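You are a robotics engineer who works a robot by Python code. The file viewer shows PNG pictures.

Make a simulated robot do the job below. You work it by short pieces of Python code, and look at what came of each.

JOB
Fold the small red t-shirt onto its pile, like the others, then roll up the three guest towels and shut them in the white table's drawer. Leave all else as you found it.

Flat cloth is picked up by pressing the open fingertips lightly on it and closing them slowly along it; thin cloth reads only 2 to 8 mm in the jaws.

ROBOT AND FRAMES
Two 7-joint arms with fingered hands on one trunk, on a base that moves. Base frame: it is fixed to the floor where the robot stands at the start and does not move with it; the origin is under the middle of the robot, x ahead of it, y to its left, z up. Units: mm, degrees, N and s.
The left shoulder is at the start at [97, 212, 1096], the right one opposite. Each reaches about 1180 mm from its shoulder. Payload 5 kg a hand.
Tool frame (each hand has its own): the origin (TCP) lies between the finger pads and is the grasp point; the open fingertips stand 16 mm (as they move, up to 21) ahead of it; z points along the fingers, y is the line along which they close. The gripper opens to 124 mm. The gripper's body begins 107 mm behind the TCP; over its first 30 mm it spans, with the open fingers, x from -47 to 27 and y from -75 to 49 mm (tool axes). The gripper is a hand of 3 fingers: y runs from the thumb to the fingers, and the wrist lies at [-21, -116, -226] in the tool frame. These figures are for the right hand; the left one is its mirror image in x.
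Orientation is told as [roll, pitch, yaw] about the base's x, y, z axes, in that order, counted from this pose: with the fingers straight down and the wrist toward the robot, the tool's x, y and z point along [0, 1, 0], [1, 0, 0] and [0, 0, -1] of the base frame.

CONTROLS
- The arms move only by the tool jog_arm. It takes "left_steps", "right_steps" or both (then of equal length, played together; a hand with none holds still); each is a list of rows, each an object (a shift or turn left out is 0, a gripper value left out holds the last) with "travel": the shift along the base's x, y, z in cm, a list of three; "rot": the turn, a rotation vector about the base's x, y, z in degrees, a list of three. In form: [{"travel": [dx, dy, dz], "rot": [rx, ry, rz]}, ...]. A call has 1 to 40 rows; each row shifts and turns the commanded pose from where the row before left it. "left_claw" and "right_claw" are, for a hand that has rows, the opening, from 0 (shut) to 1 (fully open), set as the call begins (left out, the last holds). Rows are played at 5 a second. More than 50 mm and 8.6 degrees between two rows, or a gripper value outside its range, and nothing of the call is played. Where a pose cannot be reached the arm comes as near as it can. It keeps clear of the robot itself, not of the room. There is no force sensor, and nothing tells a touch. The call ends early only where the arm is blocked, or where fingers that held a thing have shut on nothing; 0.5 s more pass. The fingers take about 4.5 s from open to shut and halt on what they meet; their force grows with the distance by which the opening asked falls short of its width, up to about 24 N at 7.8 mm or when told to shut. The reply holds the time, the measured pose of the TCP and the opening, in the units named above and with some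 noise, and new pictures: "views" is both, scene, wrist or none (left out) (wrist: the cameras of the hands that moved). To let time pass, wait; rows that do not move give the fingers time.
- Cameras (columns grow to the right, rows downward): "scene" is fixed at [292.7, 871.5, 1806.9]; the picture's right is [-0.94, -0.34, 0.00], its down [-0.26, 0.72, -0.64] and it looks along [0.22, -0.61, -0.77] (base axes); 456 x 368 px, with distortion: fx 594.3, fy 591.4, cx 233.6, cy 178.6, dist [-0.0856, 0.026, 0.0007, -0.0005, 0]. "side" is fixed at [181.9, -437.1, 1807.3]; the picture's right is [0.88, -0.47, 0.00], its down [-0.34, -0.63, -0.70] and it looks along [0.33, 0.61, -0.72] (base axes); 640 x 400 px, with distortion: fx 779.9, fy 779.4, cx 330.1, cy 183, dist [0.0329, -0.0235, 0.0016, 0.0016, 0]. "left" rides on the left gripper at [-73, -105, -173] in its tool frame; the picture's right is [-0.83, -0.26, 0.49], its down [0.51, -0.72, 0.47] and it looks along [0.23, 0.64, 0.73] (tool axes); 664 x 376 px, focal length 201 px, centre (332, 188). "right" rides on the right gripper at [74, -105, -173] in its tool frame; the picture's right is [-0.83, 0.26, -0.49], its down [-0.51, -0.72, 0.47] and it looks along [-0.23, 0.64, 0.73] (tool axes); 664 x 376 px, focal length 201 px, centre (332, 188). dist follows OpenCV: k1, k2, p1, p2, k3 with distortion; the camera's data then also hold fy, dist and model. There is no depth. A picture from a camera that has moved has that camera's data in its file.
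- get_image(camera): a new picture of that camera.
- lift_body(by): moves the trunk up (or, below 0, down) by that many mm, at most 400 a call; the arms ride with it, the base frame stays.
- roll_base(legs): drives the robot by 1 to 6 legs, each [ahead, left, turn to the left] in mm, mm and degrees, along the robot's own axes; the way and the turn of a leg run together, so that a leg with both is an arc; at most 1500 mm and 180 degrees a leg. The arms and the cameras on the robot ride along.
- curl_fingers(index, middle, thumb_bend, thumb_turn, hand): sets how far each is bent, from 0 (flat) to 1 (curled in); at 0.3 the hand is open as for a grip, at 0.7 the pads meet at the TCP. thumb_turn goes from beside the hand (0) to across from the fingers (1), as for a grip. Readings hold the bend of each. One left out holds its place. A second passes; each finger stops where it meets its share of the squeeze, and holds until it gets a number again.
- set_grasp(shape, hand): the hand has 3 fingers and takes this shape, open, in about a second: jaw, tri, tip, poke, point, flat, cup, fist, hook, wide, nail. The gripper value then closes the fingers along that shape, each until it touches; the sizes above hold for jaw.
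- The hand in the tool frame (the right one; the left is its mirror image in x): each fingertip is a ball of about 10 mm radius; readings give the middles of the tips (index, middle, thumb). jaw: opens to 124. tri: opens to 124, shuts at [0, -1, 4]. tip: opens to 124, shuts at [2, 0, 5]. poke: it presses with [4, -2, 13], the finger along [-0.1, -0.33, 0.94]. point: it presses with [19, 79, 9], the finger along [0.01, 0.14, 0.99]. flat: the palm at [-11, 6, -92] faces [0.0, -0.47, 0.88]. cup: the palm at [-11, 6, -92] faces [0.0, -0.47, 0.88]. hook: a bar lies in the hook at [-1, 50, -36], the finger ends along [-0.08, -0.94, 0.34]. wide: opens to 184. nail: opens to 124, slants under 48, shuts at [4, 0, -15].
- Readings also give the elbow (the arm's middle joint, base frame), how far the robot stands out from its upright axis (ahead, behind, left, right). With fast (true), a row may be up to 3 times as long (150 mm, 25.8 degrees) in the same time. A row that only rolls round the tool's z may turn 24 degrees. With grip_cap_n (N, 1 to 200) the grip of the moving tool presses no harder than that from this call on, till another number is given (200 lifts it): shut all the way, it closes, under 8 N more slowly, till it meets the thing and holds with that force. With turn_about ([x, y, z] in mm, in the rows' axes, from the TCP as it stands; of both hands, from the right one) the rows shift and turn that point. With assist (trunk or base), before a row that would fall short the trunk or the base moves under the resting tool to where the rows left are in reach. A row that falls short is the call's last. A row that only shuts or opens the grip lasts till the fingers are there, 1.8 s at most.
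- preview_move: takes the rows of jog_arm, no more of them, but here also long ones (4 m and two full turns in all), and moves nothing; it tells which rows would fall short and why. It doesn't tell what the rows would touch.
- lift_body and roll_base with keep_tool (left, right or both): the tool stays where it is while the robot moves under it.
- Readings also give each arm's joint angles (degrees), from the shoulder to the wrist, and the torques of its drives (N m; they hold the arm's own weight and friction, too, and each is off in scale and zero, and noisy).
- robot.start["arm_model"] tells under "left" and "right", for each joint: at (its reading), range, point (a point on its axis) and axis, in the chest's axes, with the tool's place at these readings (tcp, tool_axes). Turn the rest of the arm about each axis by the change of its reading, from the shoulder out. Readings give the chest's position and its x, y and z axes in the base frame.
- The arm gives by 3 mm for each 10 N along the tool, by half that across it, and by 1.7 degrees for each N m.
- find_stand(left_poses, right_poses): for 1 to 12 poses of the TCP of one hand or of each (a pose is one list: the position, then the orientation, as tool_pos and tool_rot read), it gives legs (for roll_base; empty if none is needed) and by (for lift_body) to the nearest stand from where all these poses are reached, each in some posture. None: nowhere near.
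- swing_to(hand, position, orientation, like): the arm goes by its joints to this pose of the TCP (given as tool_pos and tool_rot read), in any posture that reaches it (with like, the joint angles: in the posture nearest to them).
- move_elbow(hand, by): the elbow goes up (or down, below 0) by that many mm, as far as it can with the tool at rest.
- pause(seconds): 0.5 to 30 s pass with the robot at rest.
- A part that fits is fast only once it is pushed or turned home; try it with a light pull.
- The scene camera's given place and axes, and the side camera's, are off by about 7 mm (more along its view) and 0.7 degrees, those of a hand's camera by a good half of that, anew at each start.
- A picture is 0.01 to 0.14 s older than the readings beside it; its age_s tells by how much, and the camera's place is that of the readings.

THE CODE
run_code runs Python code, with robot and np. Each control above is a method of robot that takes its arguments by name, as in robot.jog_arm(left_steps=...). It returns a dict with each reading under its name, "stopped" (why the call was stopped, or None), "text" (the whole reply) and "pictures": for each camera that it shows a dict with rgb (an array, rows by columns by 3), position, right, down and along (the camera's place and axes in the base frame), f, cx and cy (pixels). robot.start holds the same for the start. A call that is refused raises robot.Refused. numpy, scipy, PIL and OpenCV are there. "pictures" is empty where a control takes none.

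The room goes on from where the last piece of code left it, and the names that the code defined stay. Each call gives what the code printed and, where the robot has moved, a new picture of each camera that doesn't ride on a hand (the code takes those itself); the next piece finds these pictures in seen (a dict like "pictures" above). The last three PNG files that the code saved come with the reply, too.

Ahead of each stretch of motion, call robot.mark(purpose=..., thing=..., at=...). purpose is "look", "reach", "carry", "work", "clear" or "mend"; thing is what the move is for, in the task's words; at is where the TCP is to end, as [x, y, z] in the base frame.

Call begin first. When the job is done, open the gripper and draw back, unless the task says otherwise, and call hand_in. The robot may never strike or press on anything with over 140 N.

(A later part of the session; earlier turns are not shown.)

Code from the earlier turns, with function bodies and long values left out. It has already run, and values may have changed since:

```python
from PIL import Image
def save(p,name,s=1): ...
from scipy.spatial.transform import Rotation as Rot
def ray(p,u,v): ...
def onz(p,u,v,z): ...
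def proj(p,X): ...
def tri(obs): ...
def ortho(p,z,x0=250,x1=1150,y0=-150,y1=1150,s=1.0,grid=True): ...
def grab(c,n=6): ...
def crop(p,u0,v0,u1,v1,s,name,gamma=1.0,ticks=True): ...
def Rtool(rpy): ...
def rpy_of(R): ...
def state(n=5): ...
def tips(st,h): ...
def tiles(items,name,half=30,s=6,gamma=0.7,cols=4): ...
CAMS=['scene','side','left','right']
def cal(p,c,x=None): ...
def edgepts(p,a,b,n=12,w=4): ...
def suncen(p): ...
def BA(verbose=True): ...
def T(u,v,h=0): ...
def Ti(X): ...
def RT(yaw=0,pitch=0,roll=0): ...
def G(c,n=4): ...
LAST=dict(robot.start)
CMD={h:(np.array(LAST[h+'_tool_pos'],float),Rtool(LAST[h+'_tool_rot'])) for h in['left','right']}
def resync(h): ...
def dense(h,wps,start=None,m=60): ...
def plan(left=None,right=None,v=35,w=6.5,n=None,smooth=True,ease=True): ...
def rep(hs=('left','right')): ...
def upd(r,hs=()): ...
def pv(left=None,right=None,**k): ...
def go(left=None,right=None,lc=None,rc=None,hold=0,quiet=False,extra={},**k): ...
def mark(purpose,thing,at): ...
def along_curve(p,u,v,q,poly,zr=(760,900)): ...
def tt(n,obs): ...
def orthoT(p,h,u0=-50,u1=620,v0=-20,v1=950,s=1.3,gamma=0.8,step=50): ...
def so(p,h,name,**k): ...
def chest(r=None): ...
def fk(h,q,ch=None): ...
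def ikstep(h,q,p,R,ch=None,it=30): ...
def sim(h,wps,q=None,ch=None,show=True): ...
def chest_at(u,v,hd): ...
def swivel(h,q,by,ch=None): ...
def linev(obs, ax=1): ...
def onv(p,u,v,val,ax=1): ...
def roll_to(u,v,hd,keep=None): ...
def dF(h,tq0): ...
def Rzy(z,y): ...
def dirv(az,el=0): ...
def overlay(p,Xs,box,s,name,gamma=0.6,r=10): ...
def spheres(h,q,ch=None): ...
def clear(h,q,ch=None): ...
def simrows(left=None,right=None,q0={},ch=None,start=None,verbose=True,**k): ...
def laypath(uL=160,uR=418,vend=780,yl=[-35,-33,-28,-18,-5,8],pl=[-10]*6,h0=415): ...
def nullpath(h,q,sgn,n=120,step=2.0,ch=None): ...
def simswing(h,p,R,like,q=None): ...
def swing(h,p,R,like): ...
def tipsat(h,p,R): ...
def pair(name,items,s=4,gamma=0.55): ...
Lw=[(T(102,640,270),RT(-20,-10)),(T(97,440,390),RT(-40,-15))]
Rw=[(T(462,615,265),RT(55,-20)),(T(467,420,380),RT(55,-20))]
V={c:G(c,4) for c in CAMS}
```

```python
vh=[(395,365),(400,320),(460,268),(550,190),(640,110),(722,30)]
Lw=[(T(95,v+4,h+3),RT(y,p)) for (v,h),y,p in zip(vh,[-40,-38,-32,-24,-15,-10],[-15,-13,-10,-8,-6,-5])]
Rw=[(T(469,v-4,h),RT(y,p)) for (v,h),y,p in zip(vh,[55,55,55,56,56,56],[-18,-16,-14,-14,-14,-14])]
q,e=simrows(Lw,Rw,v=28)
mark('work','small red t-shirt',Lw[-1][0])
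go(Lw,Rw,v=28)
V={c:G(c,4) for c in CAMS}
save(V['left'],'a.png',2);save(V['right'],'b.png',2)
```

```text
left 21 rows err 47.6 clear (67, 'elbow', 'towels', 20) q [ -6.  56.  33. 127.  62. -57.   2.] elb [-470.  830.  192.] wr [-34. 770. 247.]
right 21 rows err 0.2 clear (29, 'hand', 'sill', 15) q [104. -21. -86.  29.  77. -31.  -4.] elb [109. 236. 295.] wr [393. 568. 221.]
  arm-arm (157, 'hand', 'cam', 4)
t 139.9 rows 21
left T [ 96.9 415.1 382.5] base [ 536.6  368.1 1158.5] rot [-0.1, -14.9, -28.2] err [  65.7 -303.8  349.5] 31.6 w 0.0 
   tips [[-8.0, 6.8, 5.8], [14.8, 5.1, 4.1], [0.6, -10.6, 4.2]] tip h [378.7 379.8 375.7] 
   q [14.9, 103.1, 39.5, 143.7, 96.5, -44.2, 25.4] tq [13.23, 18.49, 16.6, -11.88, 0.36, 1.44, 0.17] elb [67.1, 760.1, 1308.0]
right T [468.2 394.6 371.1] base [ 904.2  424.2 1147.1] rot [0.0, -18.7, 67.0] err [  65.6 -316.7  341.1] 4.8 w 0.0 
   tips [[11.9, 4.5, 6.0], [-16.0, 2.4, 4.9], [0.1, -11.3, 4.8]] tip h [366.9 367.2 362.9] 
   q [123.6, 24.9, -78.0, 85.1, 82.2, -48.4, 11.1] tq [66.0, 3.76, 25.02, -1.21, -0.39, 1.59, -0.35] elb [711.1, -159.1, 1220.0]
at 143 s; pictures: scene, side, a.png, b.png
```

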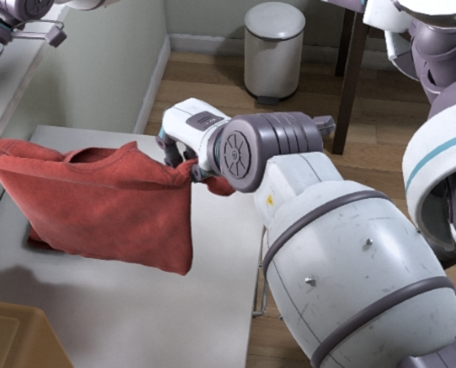

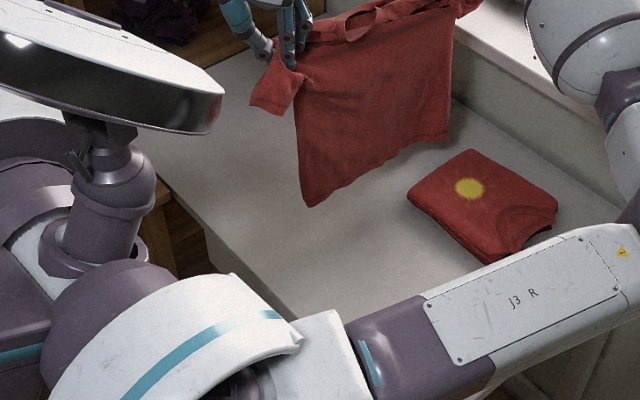

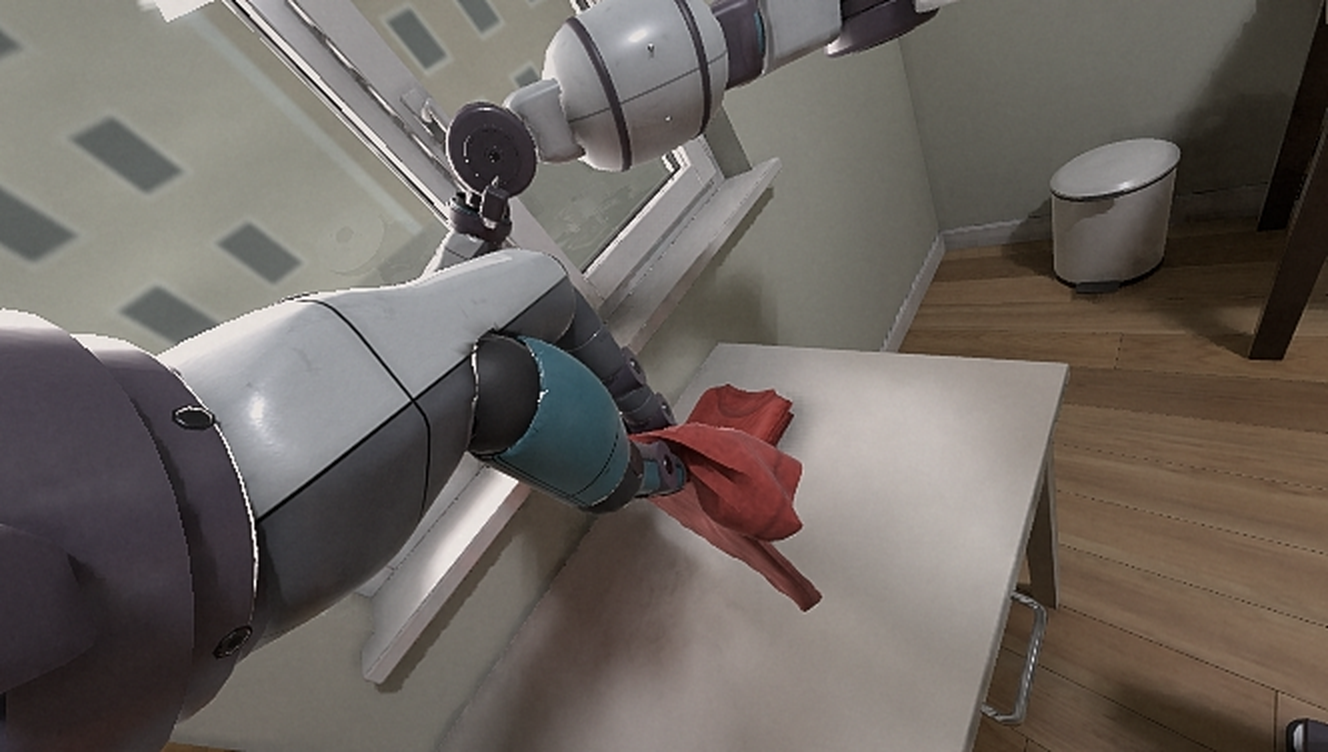

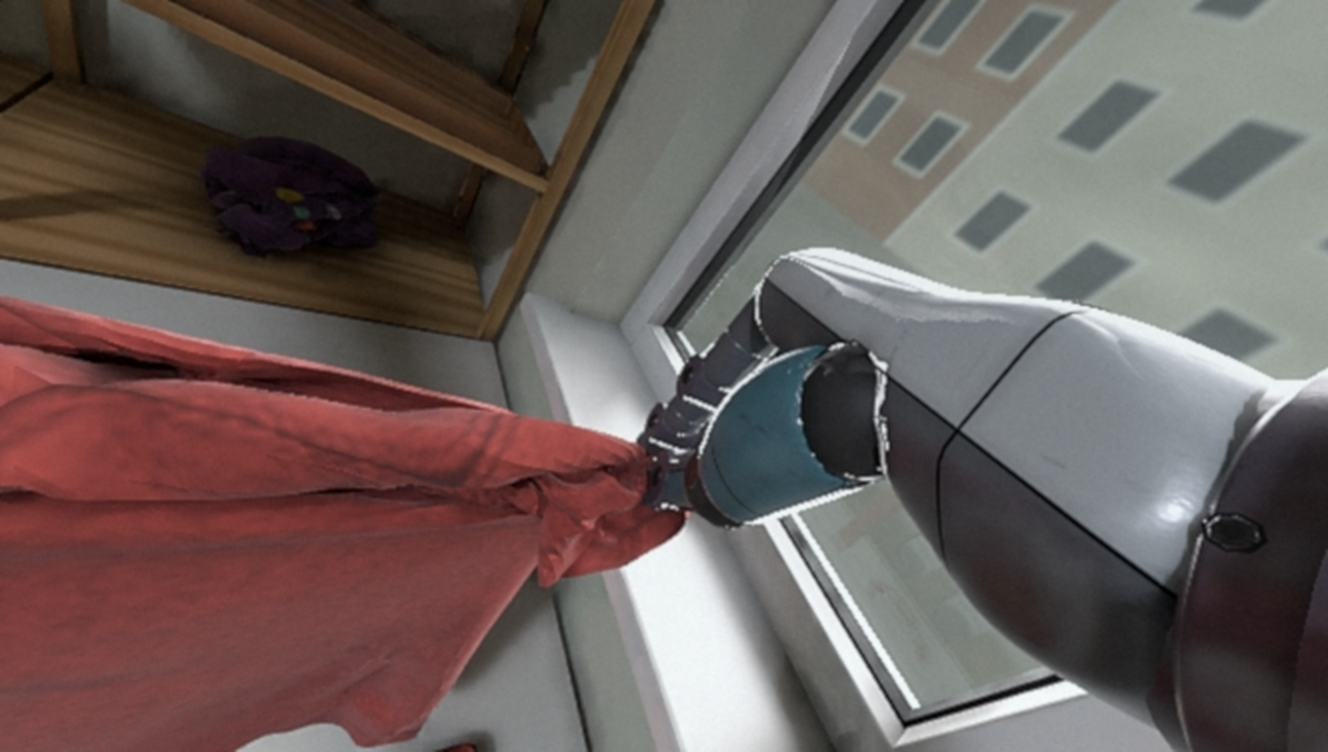

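```python
print(LAST['text'][:600])
for h in ['left','right']: resync(h)
def go(left=None,right=None,lc=None,rc=None,hold=0,quiet=False,extra={},check=True,minclear=8,**k):
    o,e=plan(left,right,**k)
    if check:
        r=robot.preview_move(**{a:b[:40] for a,b in o.items()})
        if 'every row is in reach' not in r['text']: print(r['text']);raise RuntimeError('preview')
    for a in o: o[a]+= [{'travel':[0,0,0]}]*hold
    N=len(list(o.values())[0])
    for i in range(0,N,40):
        kw={a:b[i:i+40] for a,b in o.items()}
        if lc is not None and i==0: kw['left_claw']=lc
        if rc is not None and i==0: kw['right_claw']=rc
        r=upd(robot.jog_arm(**kw,**extra))
        extra_txt=[l for l in r['text'].split('\n') if not l.startswith(('time','left_','right_','trunk tr','robot x','stands','chest'))]
        if extra_txt: print('NOTE',extra_txt)
        if r['stopped'] or (i+40>=N and any(np.linalg.norm(np.array(LAST[h+'_tool_pos'])-e[h][0])>18 for h in e)):
            for h in e: resync(h)
            rep(list(e));raise RuntimeError('stopped')
    CMD.update(e)
    if not quiet: print('t',LAST['time'],'rows',N);rep(list(e))
    return r
vh=[(398,345),(412,310),(465,263),(550,190),(640,110),(722,30)]
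for ys,ps in [([-50,-52,-45,-32,-18,-10],[-6,0,0,0,-3,-5]),([-48,-48,-42,-30,-18,-10],[0,4,4,0,-3,-5])]:
    Lw=[(T(98,v+8,h+5),RT(y,p)) for (v,h),y,p in zip(vh,ys,ps)]
    Rw=[(T(470,v-4,h),RT(y,p)) for (v,h),y,p in zip(vh,[55,55,55,55,55,55],[-18,-17,-17,-18,-17,-16])]
    q,e=simrows(Lw,Rw,v=28)
r=pv(Lw,Rw,v=28)
```

```text
time: 139.9
left_tool_pos: [536.6, 368.1, 1158.5]
left_tool_rot: [-0.1, -14.9, -28.2]
left_width: 0.0
left_shape: jaw
left_bend: [0.67, 0.71, 0.7, 1.0]
left_fingertips: [[-8.0, 6.8, 5.8], [14.8, 5.1, 4.1], [0.6, -10.6, 4.2]]
left_joint angles: [14.9, 103.1, 39.5, 143.7, 96.5, -44.2, 25.4]
left_joint torques: [13.23, 18.49, 16.6, -11.88, 0.36, 1.44, 0.17]
left_elbow: [67.1, 760.1, 1308.0]
left hand out of reach, approached as far as the arm can: row 2 (row 2: joint 4 at its end (1 is at the shoulder); short by 13.0 mm and 0.0 degrees)
right_tool_pos: [904.2, 424.2, 1147.1]
right_tool_rot: [0.0,
left 20 rows err 0.0 clear (52, 'elbow', 'towels', 19) q [ -4.  54.  33. 127.  62. -60.   1.] elb [-466.  823.  177.] wr [-31. 774. 249.]
right 20 rows err 0.1 clear (31, 'hand', 'sill', 14) q [104. -19. -87.  33.  73. -28.   2.] elb [115. 223. 290.] wr [388. 564. 215.]
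  arm-arm (157, 'hand', 'cam', 9)
left 21 rows err 0.0 clear (44, 'elbow', 'towels', 20) q [ -3.  53.  33. 127.  62. -61.  -0.] elb [-465.  818.  169.] wr [-31. 774. 249.]
right 21 rows err 0.1 clear (31, 'hand', 'sill', 15) q [104. -19. -87.  33.  73. -28.   2.] elb [115. 223. 290.] wr [388. 564. 215.]
  arm-arm (155, 'hand', 'cam', 5)
21 rows: every row is in reach
left fingertips at the last pose, as now bent (base frame): [[480.0, 669.0, 805.0], [477.0, 692.0, 807.0], [462.0, 676.0, 806.0]]
right fingertips at the last pose, as now bent (base frame): [[833.0, 751.0, 802.0], [857.0, 738.0, 802.0], [837.0, 732.0, 798.0]]
at 143 s; pictures: scene, side
```

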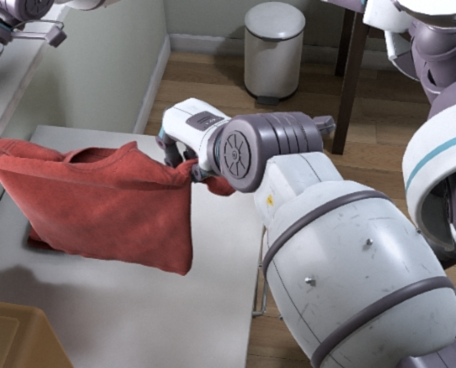

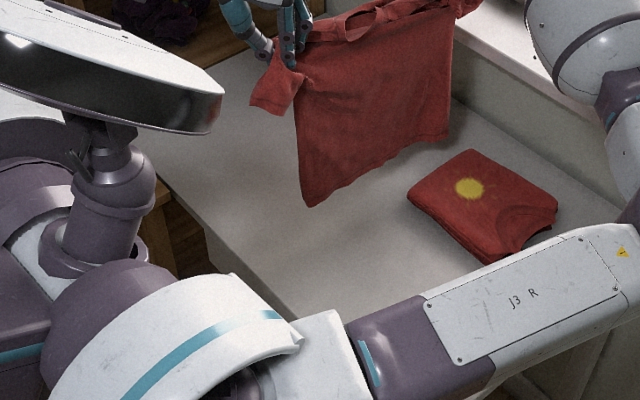

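```python
ys,ps=[-50,-52,-45,-32,-18,-10],[-6,0,0,0,-3,-5]
Lw=[(T(98,v+8,h+5),RT(y,p)) for (v,h),y,p in zip(vh,ys,ps)]
mark('work','small red t-shirt',Lw[-1][0])
go(Lw,Rw,v=28)
V={c:G(c,4) for c in CAMS}
save(V['left'],'a.png',2);save(V['right'],'b.png',2)
```

```text
NOTE ["left joints allow a turn about the tool's z of: [200.0, -90.0]", "right joints allow a turn about the tool's z of: [0.0, 0.0]"]
t 147.2 rows 20
left T [ 97.5 730.   33.9] base [472.5 676.4 809.9] rot [-0.1, -5.1, 1.6] err [-0.5 -0.1 -1.1] 0.3 w 0.0 
   tips [[-8.0, 6.8, 5.8], [14.8, 5.1, 4.1], [0.8, -11.0, 4.2]] tip h [28.7 30.2 28.7] 
   q [-5.8, 55.7, 33.0, 126.6, 62.4, -57.2, 1.2] tq [4.82, 19.15, 18.68, 8.69, 0.31, 0.7, 0.13] elb [-101.0, 658.2, 969.1]
right T [470.2 717.8  30. ] base [839.8 740.9 806. ] rot [-0.2, -16.2, 66.7] err [ 0.2 -0.2  0. ] 0.3 w 0.0 
   tips [[11.9, 4.5, 6.0], [-16.0, 2.4, 4.9], [0.1, -11.3, 4.8]] tip h [25.5 26.  22.2] 
   q [103.5, -19.3, -85.9, 32.7, 71.3, -28.5, 1.9] tq [67.56, -5.45, 13.63, 5.96, -0.36, 1.78, -0.4] elb [592.1, 183.0, 1063.9]
at 147 s; pictures: scene, side, a.png, b.png
```

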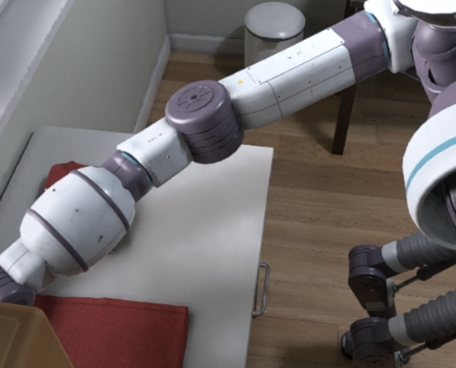

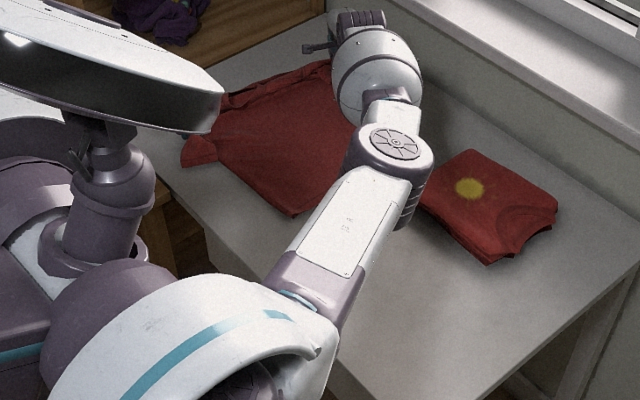

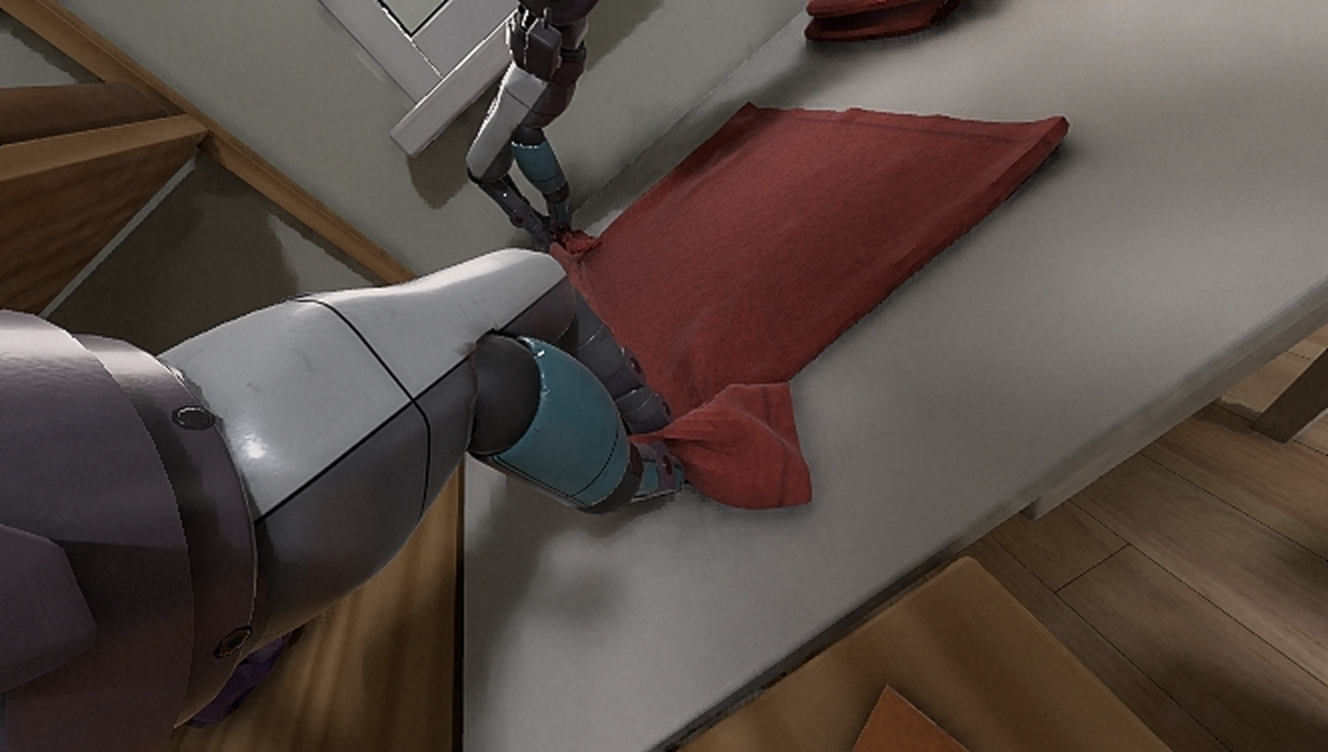

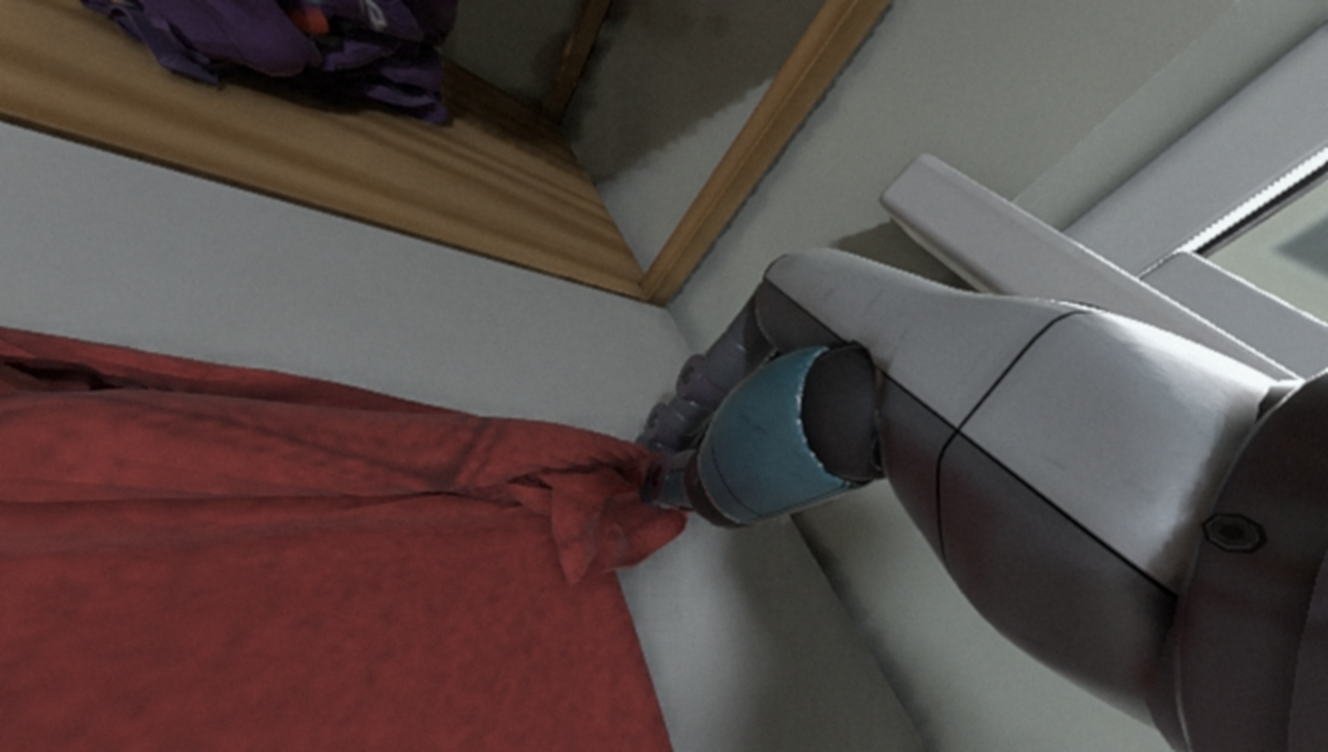

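```python
mark('clear','small red t-shirt',T(190,745,150))
go([(T(97,730,33),None)],[(T(470,718,30),None)],lc=0.38,rc=0.38,quiet=True,hold=5,check=False)
Lw=[(T(98,733,95),RT(-8,-5)),(T(190,745,160),RT(0,-5))]
Rw=[(T(462,718,100),RT(55,-18)),(T(340,430,210),RT(35,-10))]
q,e=simrows(Lw,Rw,v=40)
go(Lw,Rw,v=40,quiet=True)
V={c:G(c,8) for c in CAMS}
so(V['left'],8,'a.png',v0=330,v1=900,u0=0,u1=560,s=2,gamma=0.6);so(V['right'],8,'b.png',v0=330,v1=900,u0=0,u1=560,s=2,gamma=0.6)
so(V['side'],8,'c.png',v0=330,v1=900,u0=0,u1=560,s=2,gamma=0.6)
```

```text
NOTE ["left joints allow a turn about the tool's z of: [200.0, -90.0]", "right joints allow a turn about the tool's z of: [0.0, 0.0]"]
left 14 rows err 0.2 clear (54, 'fore', 'post', 13) q [  5.  75.  29. 123.  64. -61.  25.] elb [-363.  896.  304.] wr [ 55. 766. 374.]
right 14 rows err 0.0 clear (35, 'hand', 'sill', 1) q [118.  22. -87. 106.  49. -65.  60.] elb [ 166. -114.  393.] wr [227. 325. 412.]
  arm-arm (148, 'hand', 'cam', 5)
NOTE ["left joints allow a turn about the tool's z of: [200.0, -160.0]", "right joints allow a turn about the tool's z of: [120.0, -210.0]"]
at 152 s; pictures: scene, side, a.png, b.png, c.png
```

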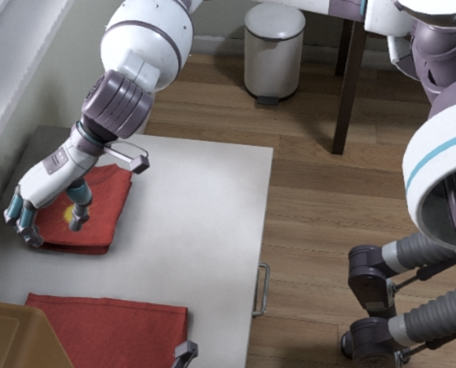

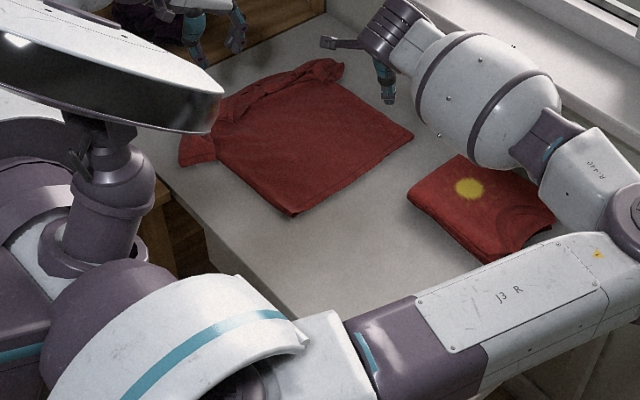

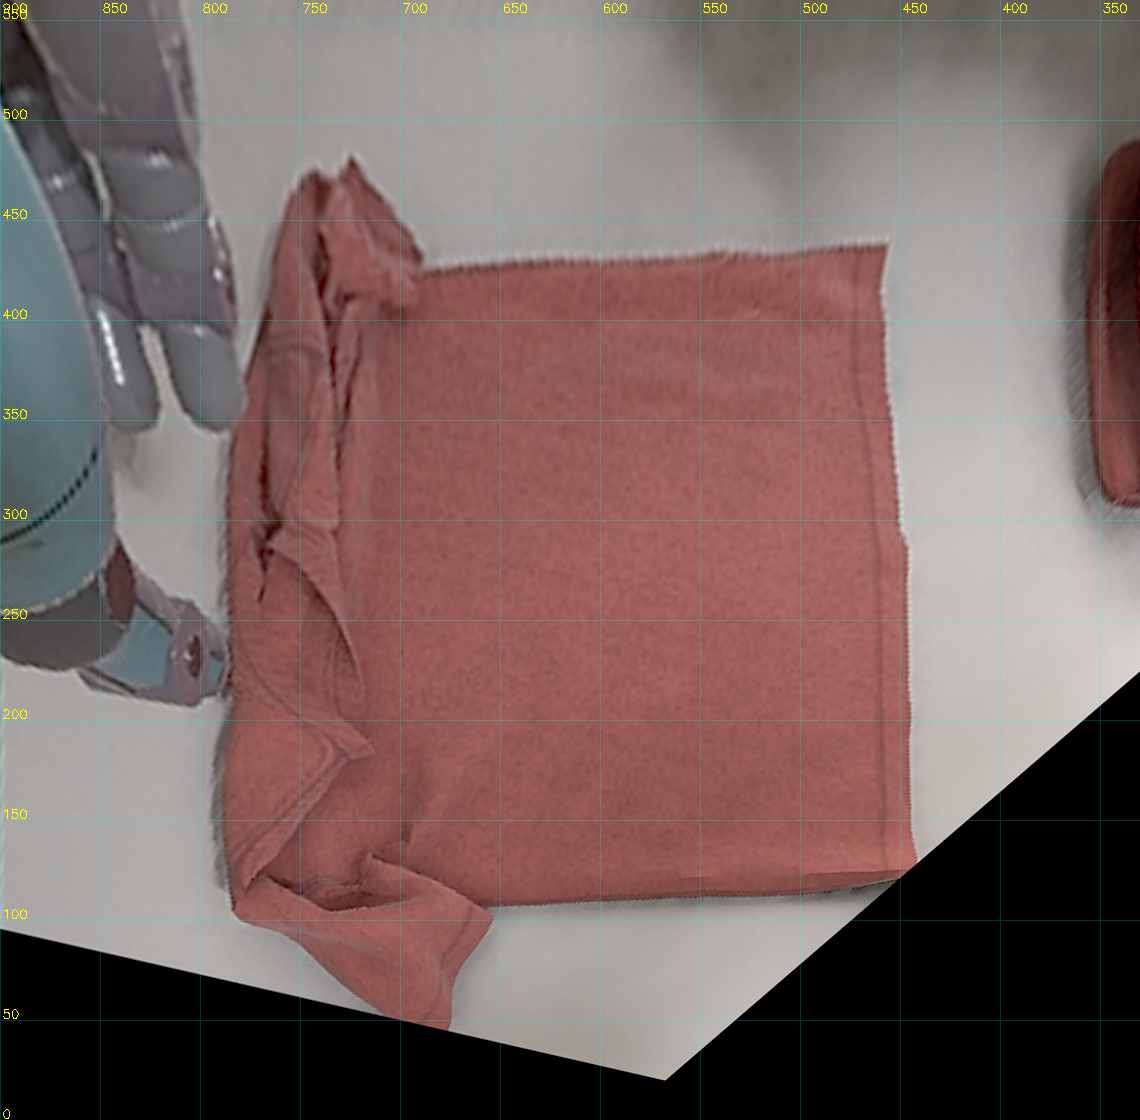

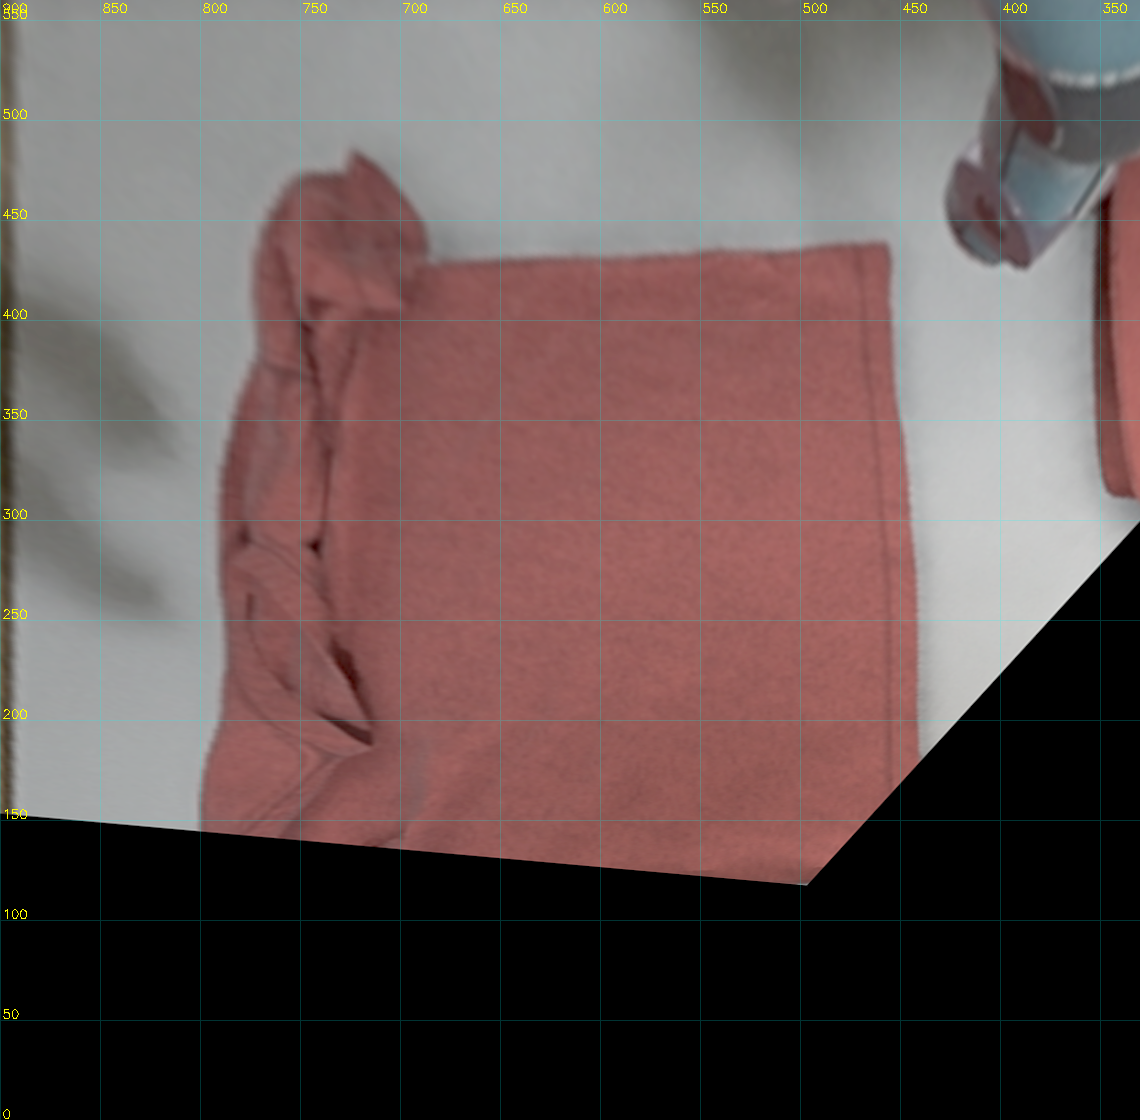

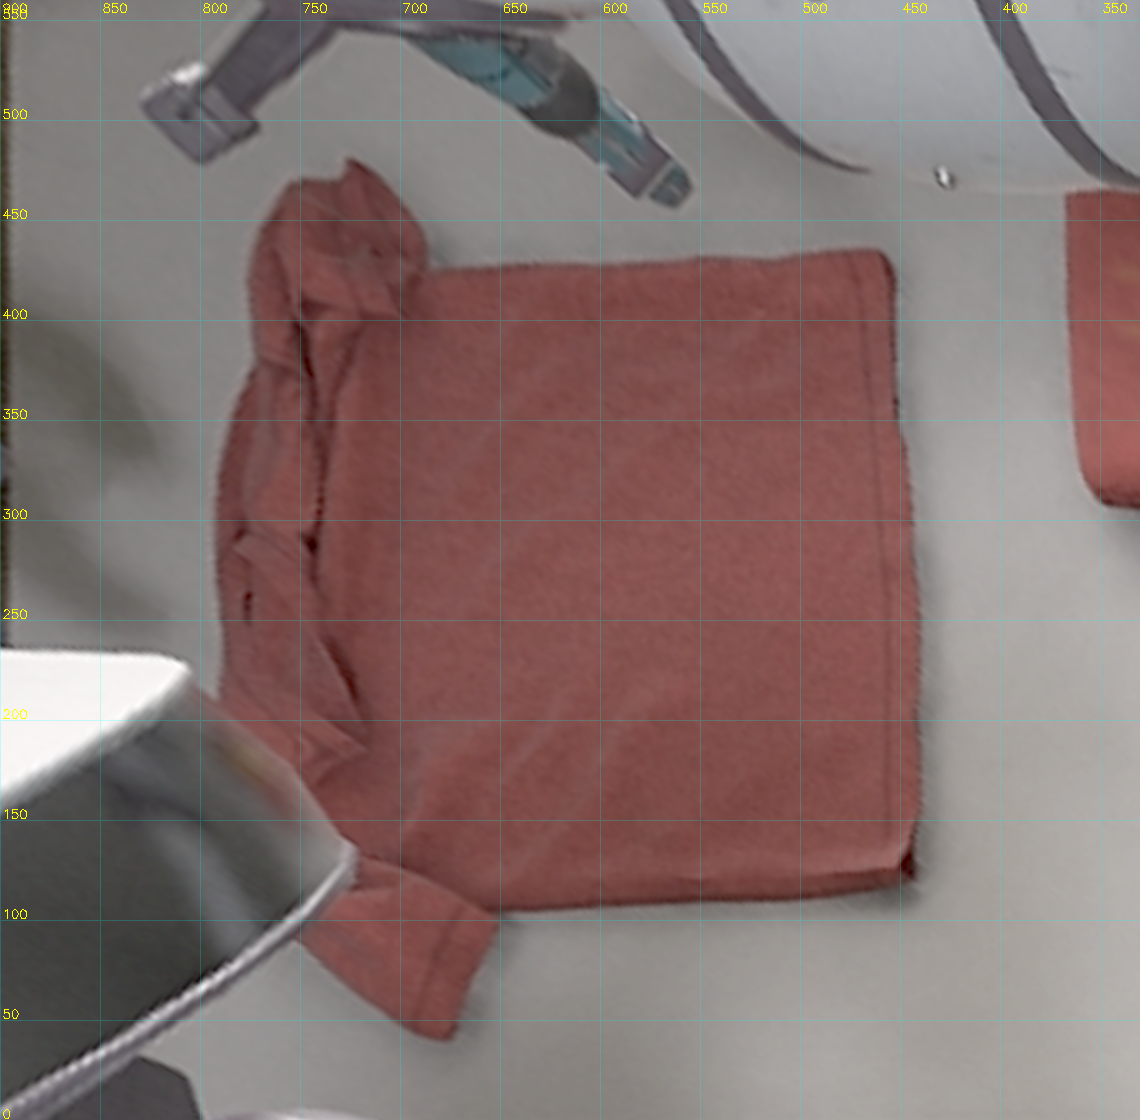

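```python
def autocrop(p,ur,vr,name,hr=(0,40),W=1200,gamma=0.55):
    uv=proj(p,[T(u,v,h) for u in ur for v in vr for h in hr]);H_,W_=p['rgb'].shape[:2]
    u0,v0=np.maximum(uv.min(0).astype(int),0);u1,v1=np.minimum(uv.max(0).astype(int)+1,[W_,H_])
    s=int(max(2,min(10,W/(u1-u0),1000/(v1-v0))));crop(p,int(u0),int(v0),int(u1),int(v1),s,name,gamma)
autocrop(V['left'],(120,490),(690,810),'a.png');autocrop(V['right'],(150,490),(690,810),'b.png');autocrop(V['side'],(150,490),(690,810),'c.png')
```

```text
at 152 s; pictures: a.png, b.png, c.png
```

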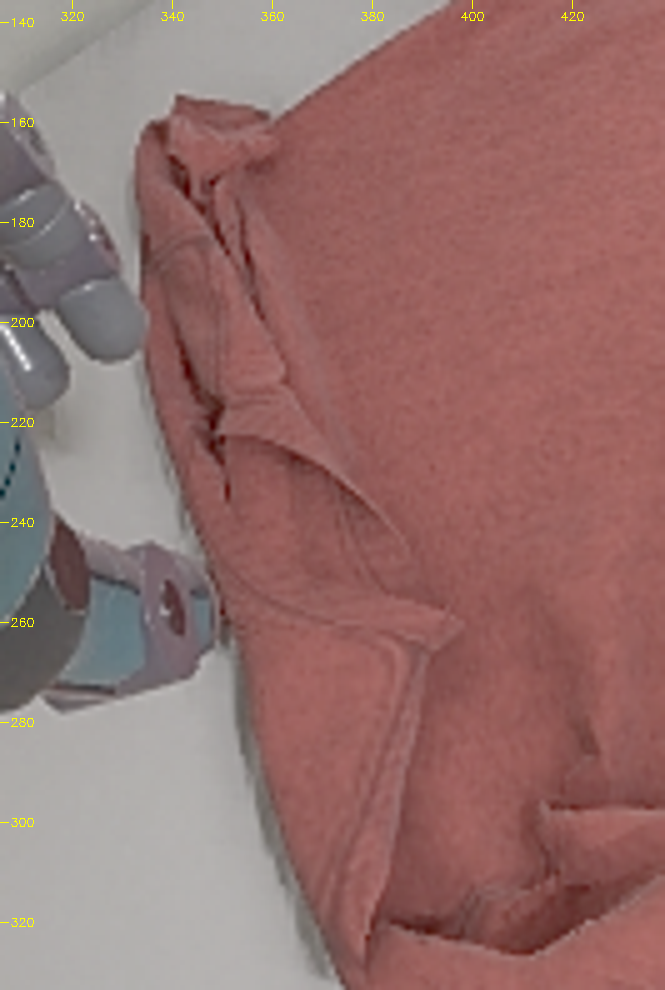

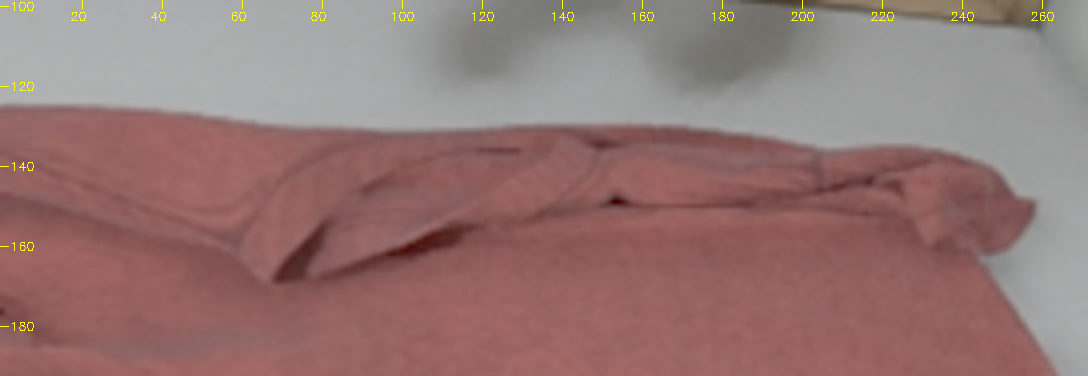

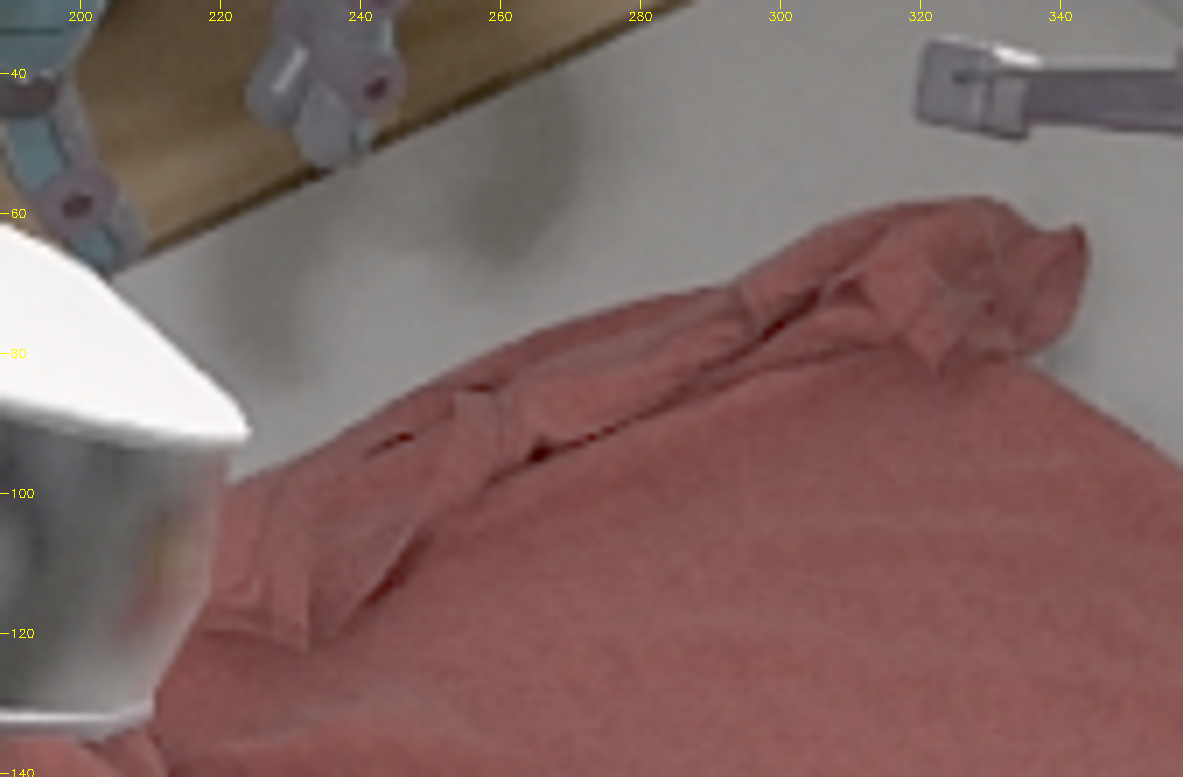

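```python
tt('far collar pt',[('left',350,222.5),('right',140,133),('side',254,86)])
tt('near collar pt',[('left',397.5,261),('right',67,168.5),('side',232,122)])
tt('far seam',[('left',340,185),('right',204,138),('side',294,71)])
for uv in [(360,223.5),(370,229),(380,238),(387,246)]:
    X,e=along_curve(V['left'],*uv,V['right'],[(140,133),(125,145),(110,154),(95,161),(77,167)],zr=(770,860));print(uv,Ti(X).round(0),e)
gR=np.array([268,748,28.])
Rw=[(T(290,690,130),RT(75,-6)),(T(*(gR+[0,0,50])),RT(85,-5))]
Lw=[(T(120,720,190),RT(0,-5)),(T(70,700,190),RT(0,-5))]
q,e=simrows(Lw,Rw)
q,e=simrows(None,[(T(*gR),None)],q0=q,start=e)
q,e=simrows(None,[(T(270,785,70),RT(82,-12)),(T(272,835,60),RT(78,-20)),(T(272,858,32),RT(75,-22))],q0=q,start=e)
```

```text
far collar pt [272. 759.  29.] [637.6 740.4 805.4] [1.2, 1.7, 1.1]
near collar pt [185. 715.   9.] [561.1 680.1 784.8] [1.8, 1.9, 1.6]
far seam [369. 751.  24.] [734.3 752.5 800.5] [1.6, 1.2, 1.1]
(360, 223.5) [258. 741.  32.] 0.15
(370, 229) [242. 730.  27.] 0.0
(380, 238) [224. 722.  19.] 0.05
(387, 246) [209. 718.  14.] 0.06
left 12 rows err 0.2 clear (54, 'fore', 'post', 0) q [ -1.  59.  48. 140.  65. -78.  21.] elb [-442.  847.  209.] wr [-65. 721. 404.]
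right 12 rows err 0.0 clear (130, 'hand', 'table', 11) q [109. -15. -89.  57.  86. -46. -13.] elb [137. 193. 321.] wr [278. 612. 293.]
  arm-arm (57, 'hand', 'cam', 10)
right 2 rows err 0.0 clear (80, 'hand', 'table', 1) q [105. -16. -90.  55.  86. -43. -15.] elb [127. 198. 293.] wr [278. 612. 243.]
  arm-arm (67, 'hand', 'cam', 0)
right 6 rows err 23.1 clear (81, 'hand', 'table', 5) q [100. -23. -91.  45.  75. -23.  -4.] elb [ 90. 250. 266.] wr [256. 655. 193.]
  arm-arm (48, 'hand', 'cam', 2)
at 152 s; pictures: none, as the robot has not moved
```

```python
gL=np.array([256,742,28.])
for y0,y1 in [(80,75),(60,60)]:
    Lw=[(T(235,745,125),RT(y0-25,-5)),(T(*(gL+[0,0,50])),RT(y0,-4))]
    q,e=simrows(Lw,None)
    q,e=simrows([(T(*gL),None)],None,q0=q,start=e)
    q,e=simrows([(T(262,785,70),RT(y0,-8)),(T(268,835,60),RT(y1,-12)),(T(270,858,32),RT(y1,-14))],None,q0=q,start=e)
```

```text
left 14 rows err 0.2 clear (40, 'elbow', 'post', 13) q [-25. 125.  29. 112.  63. -80. 135.] elb [-83. 826. 550.] wr [212. 616. 295.]
  arm-arm (120, 'wrist', 'cam', 12)
left 2 rows err 0.0 clear (31, 'elbow', 'post', 1) q [-31. 127.  29. 110.  61. -77. 139.] elb [-61. 819. 529.] wr [212. 616. 245.]
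  arm-arm (125, 'wrist', 'hand', 0)
left 6 rows err 0.0 clear (33, 'elbow', 'post', 0) q [-29. 123.  22. 104.  47. -74. 133.] elb [-91. 839. 522.] wr [206. 702. 223.]
  arm-arm (130, 'wrist', 'hand', 0)
left 11 rows err 0.0 clear (49, 'fore', 'post', 3) q [-21. 120.  25. 116.  51. -71. 121.] elb [-127.  851.  544.] wr [172. 639. 295.]
  arm-arm (133, 'cam', 'hand', 10)
left 2 rows err 0.0 clear (43, 'elbow', 'post', 1) q [-27. 121.  25. 114.  48. -68. 126.] elb [-103.  845.  525.] wr [172. 639. 245.]
  arm-arm (140, 'cam', 'hand', 0)
left 6 rows err 0.0 clear (32, 'fore', 'post', 5) q [-26. 116.  20. 108.  35. -66. 124.] elb [-139.  865.  509.] wr [168. 724. 223.]
  arm-arm (150, 'cam', 'hand', 0)
at 152 s; pictures: none, as the robot has not moved
```

```python
gL=np.array([262,750,30.]);Rg=RT(-18,-3)
Lw=[(T(*(gL+[0,0,50])),Rg)]
q,e=simrows(Lw,None)
q,e=simrows([(T(*gL),None)],None,q0=q,start=e)
q,e=simrows([(T(275,780,72),RT(0,-6)),(T(292,830,62),RT(28,-10)),(T(298,858,32),RT(42,-12))],None,q0=q,start=e)
mark('reach','small red t-shirt',T(*gL))
go(Lw,None,lc=0.32,quiet=True)
V['left']=G('left',5)
overlay(V['left'],tipsat('left',T(*gL),Rg),(270,150,450,320),6,'a.png',0.55)
```

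```text
left 5 rows err 0.2 clear (-19, 'fore', 'post', 4) q [ -7. 104.  14. 106.  95. -24.  -0.] elb [-241.  898.  493.] wr [147. 810. 299.]
  arm-arm (237, 'cam', 'cam', 0)
left 2 rows err 0.0 clear (-18, 'fore', 'post', 0) q [-15. 107.  15. 104.  94. -16.   1.] elb [-212.  892.  494.] wr [147. 810. 249.]
  arm-arm (282, 'hand', 'hand', 0)
left 11 rows err 0.2 clear (-16, 'fore', 'post', 0) q [-30. 108.  29. 105.  30. -53. 104.] elb [-187.  889.  468.] wr [165. 767. 228.]
  arm-arm (248, 'cam', 'hand', 8)
STOPPED: stopped in row 5 (left hand): the arm was blocked; the commanded pose is now the measured one
time: 153.4
left_tool_pos: [604.6, 722.7, 881.5]
left_tool_rot: [0.3, -3.4, -0.3]
left_width: 37.8
left_shape: jaw
left_bend: [0.57, 0.57, 0.57, 1.0]
left_fingertips: [[-8.0, 28.9, 4.6], [16.5, 29.7, 5.0], [-0.1, -30.7, 4.2]]
left_joint angles: [4.8, 93.0, 12.4, 112.1, 78.2, -36.8, 13.5]
left_joint torques: [17.56, 24.81, 25.05, -1.5, 0.2, 1.31, 0.09]
left_elbow: [45.9, 771.9, 1205.1]
right_tool_pos: [772.4, 432.5, 985.8]
right_tool_rot: [0.0, -9.9, 46.8]
right_width: 47.7
right_shape: jaw
right_bend: [0.55, 0.55, 0.55, 1.0]
right_fingertips: [[7.6, 33.4, 6.1], [-15.6, 34.3, 4.4], [-0.2, -34.3, 3.8]]
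right_joint angles: [118.6, 22.2, -88.0, 105.9, 49.1, -64.4, 60.5]
right_joint torques: [59.42, 2.73, 25.5, 1.82, -1.13, 0.9, -0.37]
right_elbow: [714.1, -134.9, 1176.0]
left joints allow a turn about the tool's z of: [180.0, -170.0]
trunk travel left (down, up): [-385.0, 178.0]
robot x, y, heading: [107.9, 73.7, 15.2]
stands out: [810.0, 280.0, 770.0, 430.0]
chest position: [163.5, 89.2, 1200.8]
chest axes: [[0.8313, 0.2223, -0.5094], [-0.2583, 0.9661, 0.0002], [0.4922, 0.1314, 0.8605]]
stopped in row 5 (left hand): the arm was blocked; the commanded pose is now the measured one
NOTE ["left joints allow a turn about the tool's z of: [180.0, -170.0]", 'stopped in row 5 (left hand): the arm was blocked; the commanded pose is now the measured one']
left T [236.3 748.2 105.5] base [604.6 722.7 881.5] rot [0.3, -3.4, -0.3] err [0. 0. 0.] 0.0 w 37.8 
   tips [[-8.0, 28.9, 4.6], [16.5, 29.7, 5.0], [-0.1, -30.7, 4.2]] tip h [102.6 102.4  99.5] 
   q [4.8, 93.0, 12.4, 112.1, 78.2, -36.8, 13.5] tq [17.56, 24.81, 25.05, -1.5, 0.2, 1.31, 0.09] elb [45.9, 771.9, 1205.1]
Traceback (most recent call last):
  File "code72", line 8, in <module>
    go(Lw,None,lc=0.32,quiet=True)
    ~~^^^^^^^^^^^^^^^^^^^^^^^^^^^^
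  File "code66", line 20, in go
    rep(list(e));raise RuntimeError('stopped')
                 ^^^^^^^^^^^^^^^^^^^^^^^^^^^^^
RuntimeError: stopped
at 153 s; pictures: scene, side
```

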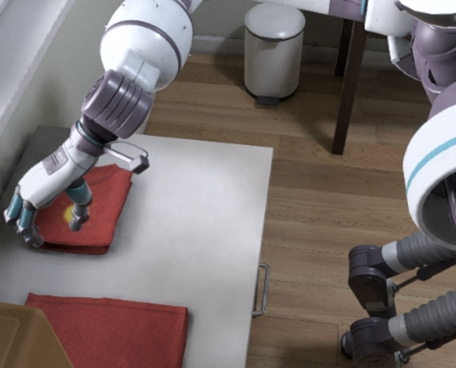

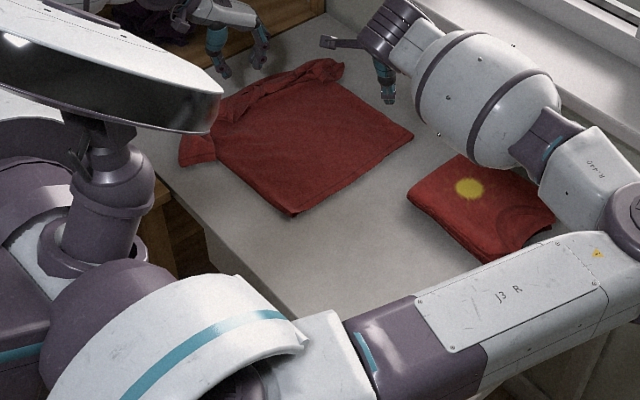

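```python
Vn=G('side',6)
a=np.hstack([V['side']['rgb'][0:130,0:340],Vn['rgb'][0:130,0:340]]);Image.fromarray((255*(a/255.)**.5).astype(np.uint8)).resize((1360,260),Image.BICUBIC).save('a.png')
print(clear('left',LAST['left_joint angles']))
_go=go
def minclearance(left,right,**k):
    o,e=plan(left,right,**k);mc=(999,)
    for h in e:
        q=np.array(LAST[h+'_joint angles'],float);p,R=CMD[h];c0=clear(h,q)[0]
        for i,row in enumerate(o[h+'_steps']):
            p=p+np.array(row['travel'])*10;R=Rot.from_rotvec(row['rot'],degrees=True).as_matrix()@R
            q,er=ikstep(h,q,p,R);mc=min(mc,clear(h,q)+(h,i))
    return mc
def go(left=None,right=None,lc=None,rc=None,hold=0,quiet=False,extra={},check=True,minclear=18,**k):
    mc=minclearance(left,right,**k)
    if mc[0]<minclear: print('too close',mc);raise RuntimeError('clearance')
    o,e=plan(left,right,**k)
    if check:
        r=robot.preview_move(**{a:b[:40] for a,b in o.items()})
        if 'every row is in reach' not in r['text']: print(r['text']);raise RuntimeError('preview')
    for a in o: o[a]+= [{'travel':[0,0,0]}]*hold
    N=len(list(o.values())[0])
    for i in range(0,N,40):
        kw={a:b[i:i+40] for a,b in o.items()}
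        if lc is not None and i==0: kw['left_claw']=lc
        if rc is not None and i==0: kw['right_claw']=rc
        r=upd(robot.jog_arm(**kw,**extra))
        extra_txt=[l for l in r['text'].split('\n') if not l.startswith(('time','left_','right_','trunk tr','robot x','stands','chest','left joints allow','right joints allow'))]
        if extra_txt: print('NOTE',extra_txt)
        if r['stopped'] or (i+40>=N and any(np.linalg.norm(np.array(LAST[h+'_tool_pos'])-e[h][0])>18 for h in e)):
            for h in e: resync(h)
            rep(list(e));raise RuntimeError('stopped')
    CMD.update(e)
    if not quiet: print('t',LAST['time'],'rows',N,'clear',mc);rep(list(e))
    return r
for q in nullpath('left',LAST['left_joint angles'],-1,n=70)[::8]: print(q.round(0),Ti(fk('left',q)[2][3]).round(0),clear('left',q))
for by in [-220,-270]:
    q0={'left':swivel('left',LAST['left_joint angles'],by)};print(by,q0['left'].round(0))
    Rg=RT(-8,-3);Lw=[(T(*(gL+[0,0,50])),Rg)]
    q,e=simrows(Lw,None,q0=q0)
    q,e=simrows([(T(*gL),None)],None,q0=q,start=e)
    q,e=simrows([(T(275,780,72),RT(10,-6)),(T(292,830,62),RT(35,-10)),(T(298,858,32),RT(48,-12))],None,q0=q,start=e)
```

```text
(-3, 'fore', 'post')
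[  4.  93.  14. 112.  78. -37.  13.] [-301.  910.  427.] (-3, 'fore', 'post')
[ -7.  92.  26. 112.  78. -38.  13.] [-303.  911.  418.] (-3, 'fore', 'post')
[-18.  91.  37. 112.  77. -39.  13.] [-304.  911.  414.] (-3, 'fore', 'post')
[-30.  91.  48. 112.  77. -39.  13.] [-304.  911.  411.] (-3, 'fore', 'post')
[-41.  91.  60. 112.  77. -39.  13.] [-304.  911.  410.] (-3, 'fore', 'post')
[-52.  91.  71. 112.  77. -40.  13.] [-305.  911.  408.] (-3, 'fore', 'post')
[-63.  91.  83. 112.  77. -40.  12.] [-305.  911.  407.] (-2, 'fore', 'post')
-220 [-66.  91.  85. 112.  77. -40.  12.]
left 2 rows err 0.2 clear (-8, 'fore', 'post', 1) q [-66.  94.  83. 109.  72. -38.  20.] elb [-275.  909.  402.] wr [139. 789. 299.]
  arm-arm (253, 'cam', 'cam', 1)
left 2 rows err 0.2 clear (-9, 'fore', 'board1', 1) q [-66.  96.  77. 107.  67. -33.  24.] elb [-262.  907.  397.] wr [139. 789. 249.]
  arm-arm (263, 'cam', 'cam', 0)
left 11 rows err 0.2 clear (-8, 'fore', 'post', 0) q [-66. 102.  75. 105.  29. -64.  96.] elb [-212.  898.  390.] wr [175. 753. 228.]
  arm-arm (234, 'cam', 'hand', 7)
-270 [-66.  91.  85. 112.  77. -40.  12.]
left 2 rows err 0.2 clear (-8, 'fore', 'post', 1) q [-66.  94.  83. 109.  72. -38.  20.] elb [-275.  909.  402.] wr [139. 789. 299.]
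  arm-arm (253, 'cam', 'cam', 1)
left 2 rows err 0.2 clear (-9, 'fore', 'board1', 1) q [-66.  96.  77. 107.  67. -33.  24.] elb [-262.  907.  397.] wr [139. 789. 249.]
  arm-arm (263, 'cam', 'cam', 0)
left 11 rows err 0.2 clear (-8, 'fore', 'post', 0) q [-66. 102.  75. 105.  29. -64.  96.] elb [-212.  898.  390.] wr [175. 753. 228.]
  arm-arm (234, 'cam', 'hand', 7)
at 153 s; pictures: a.png
```

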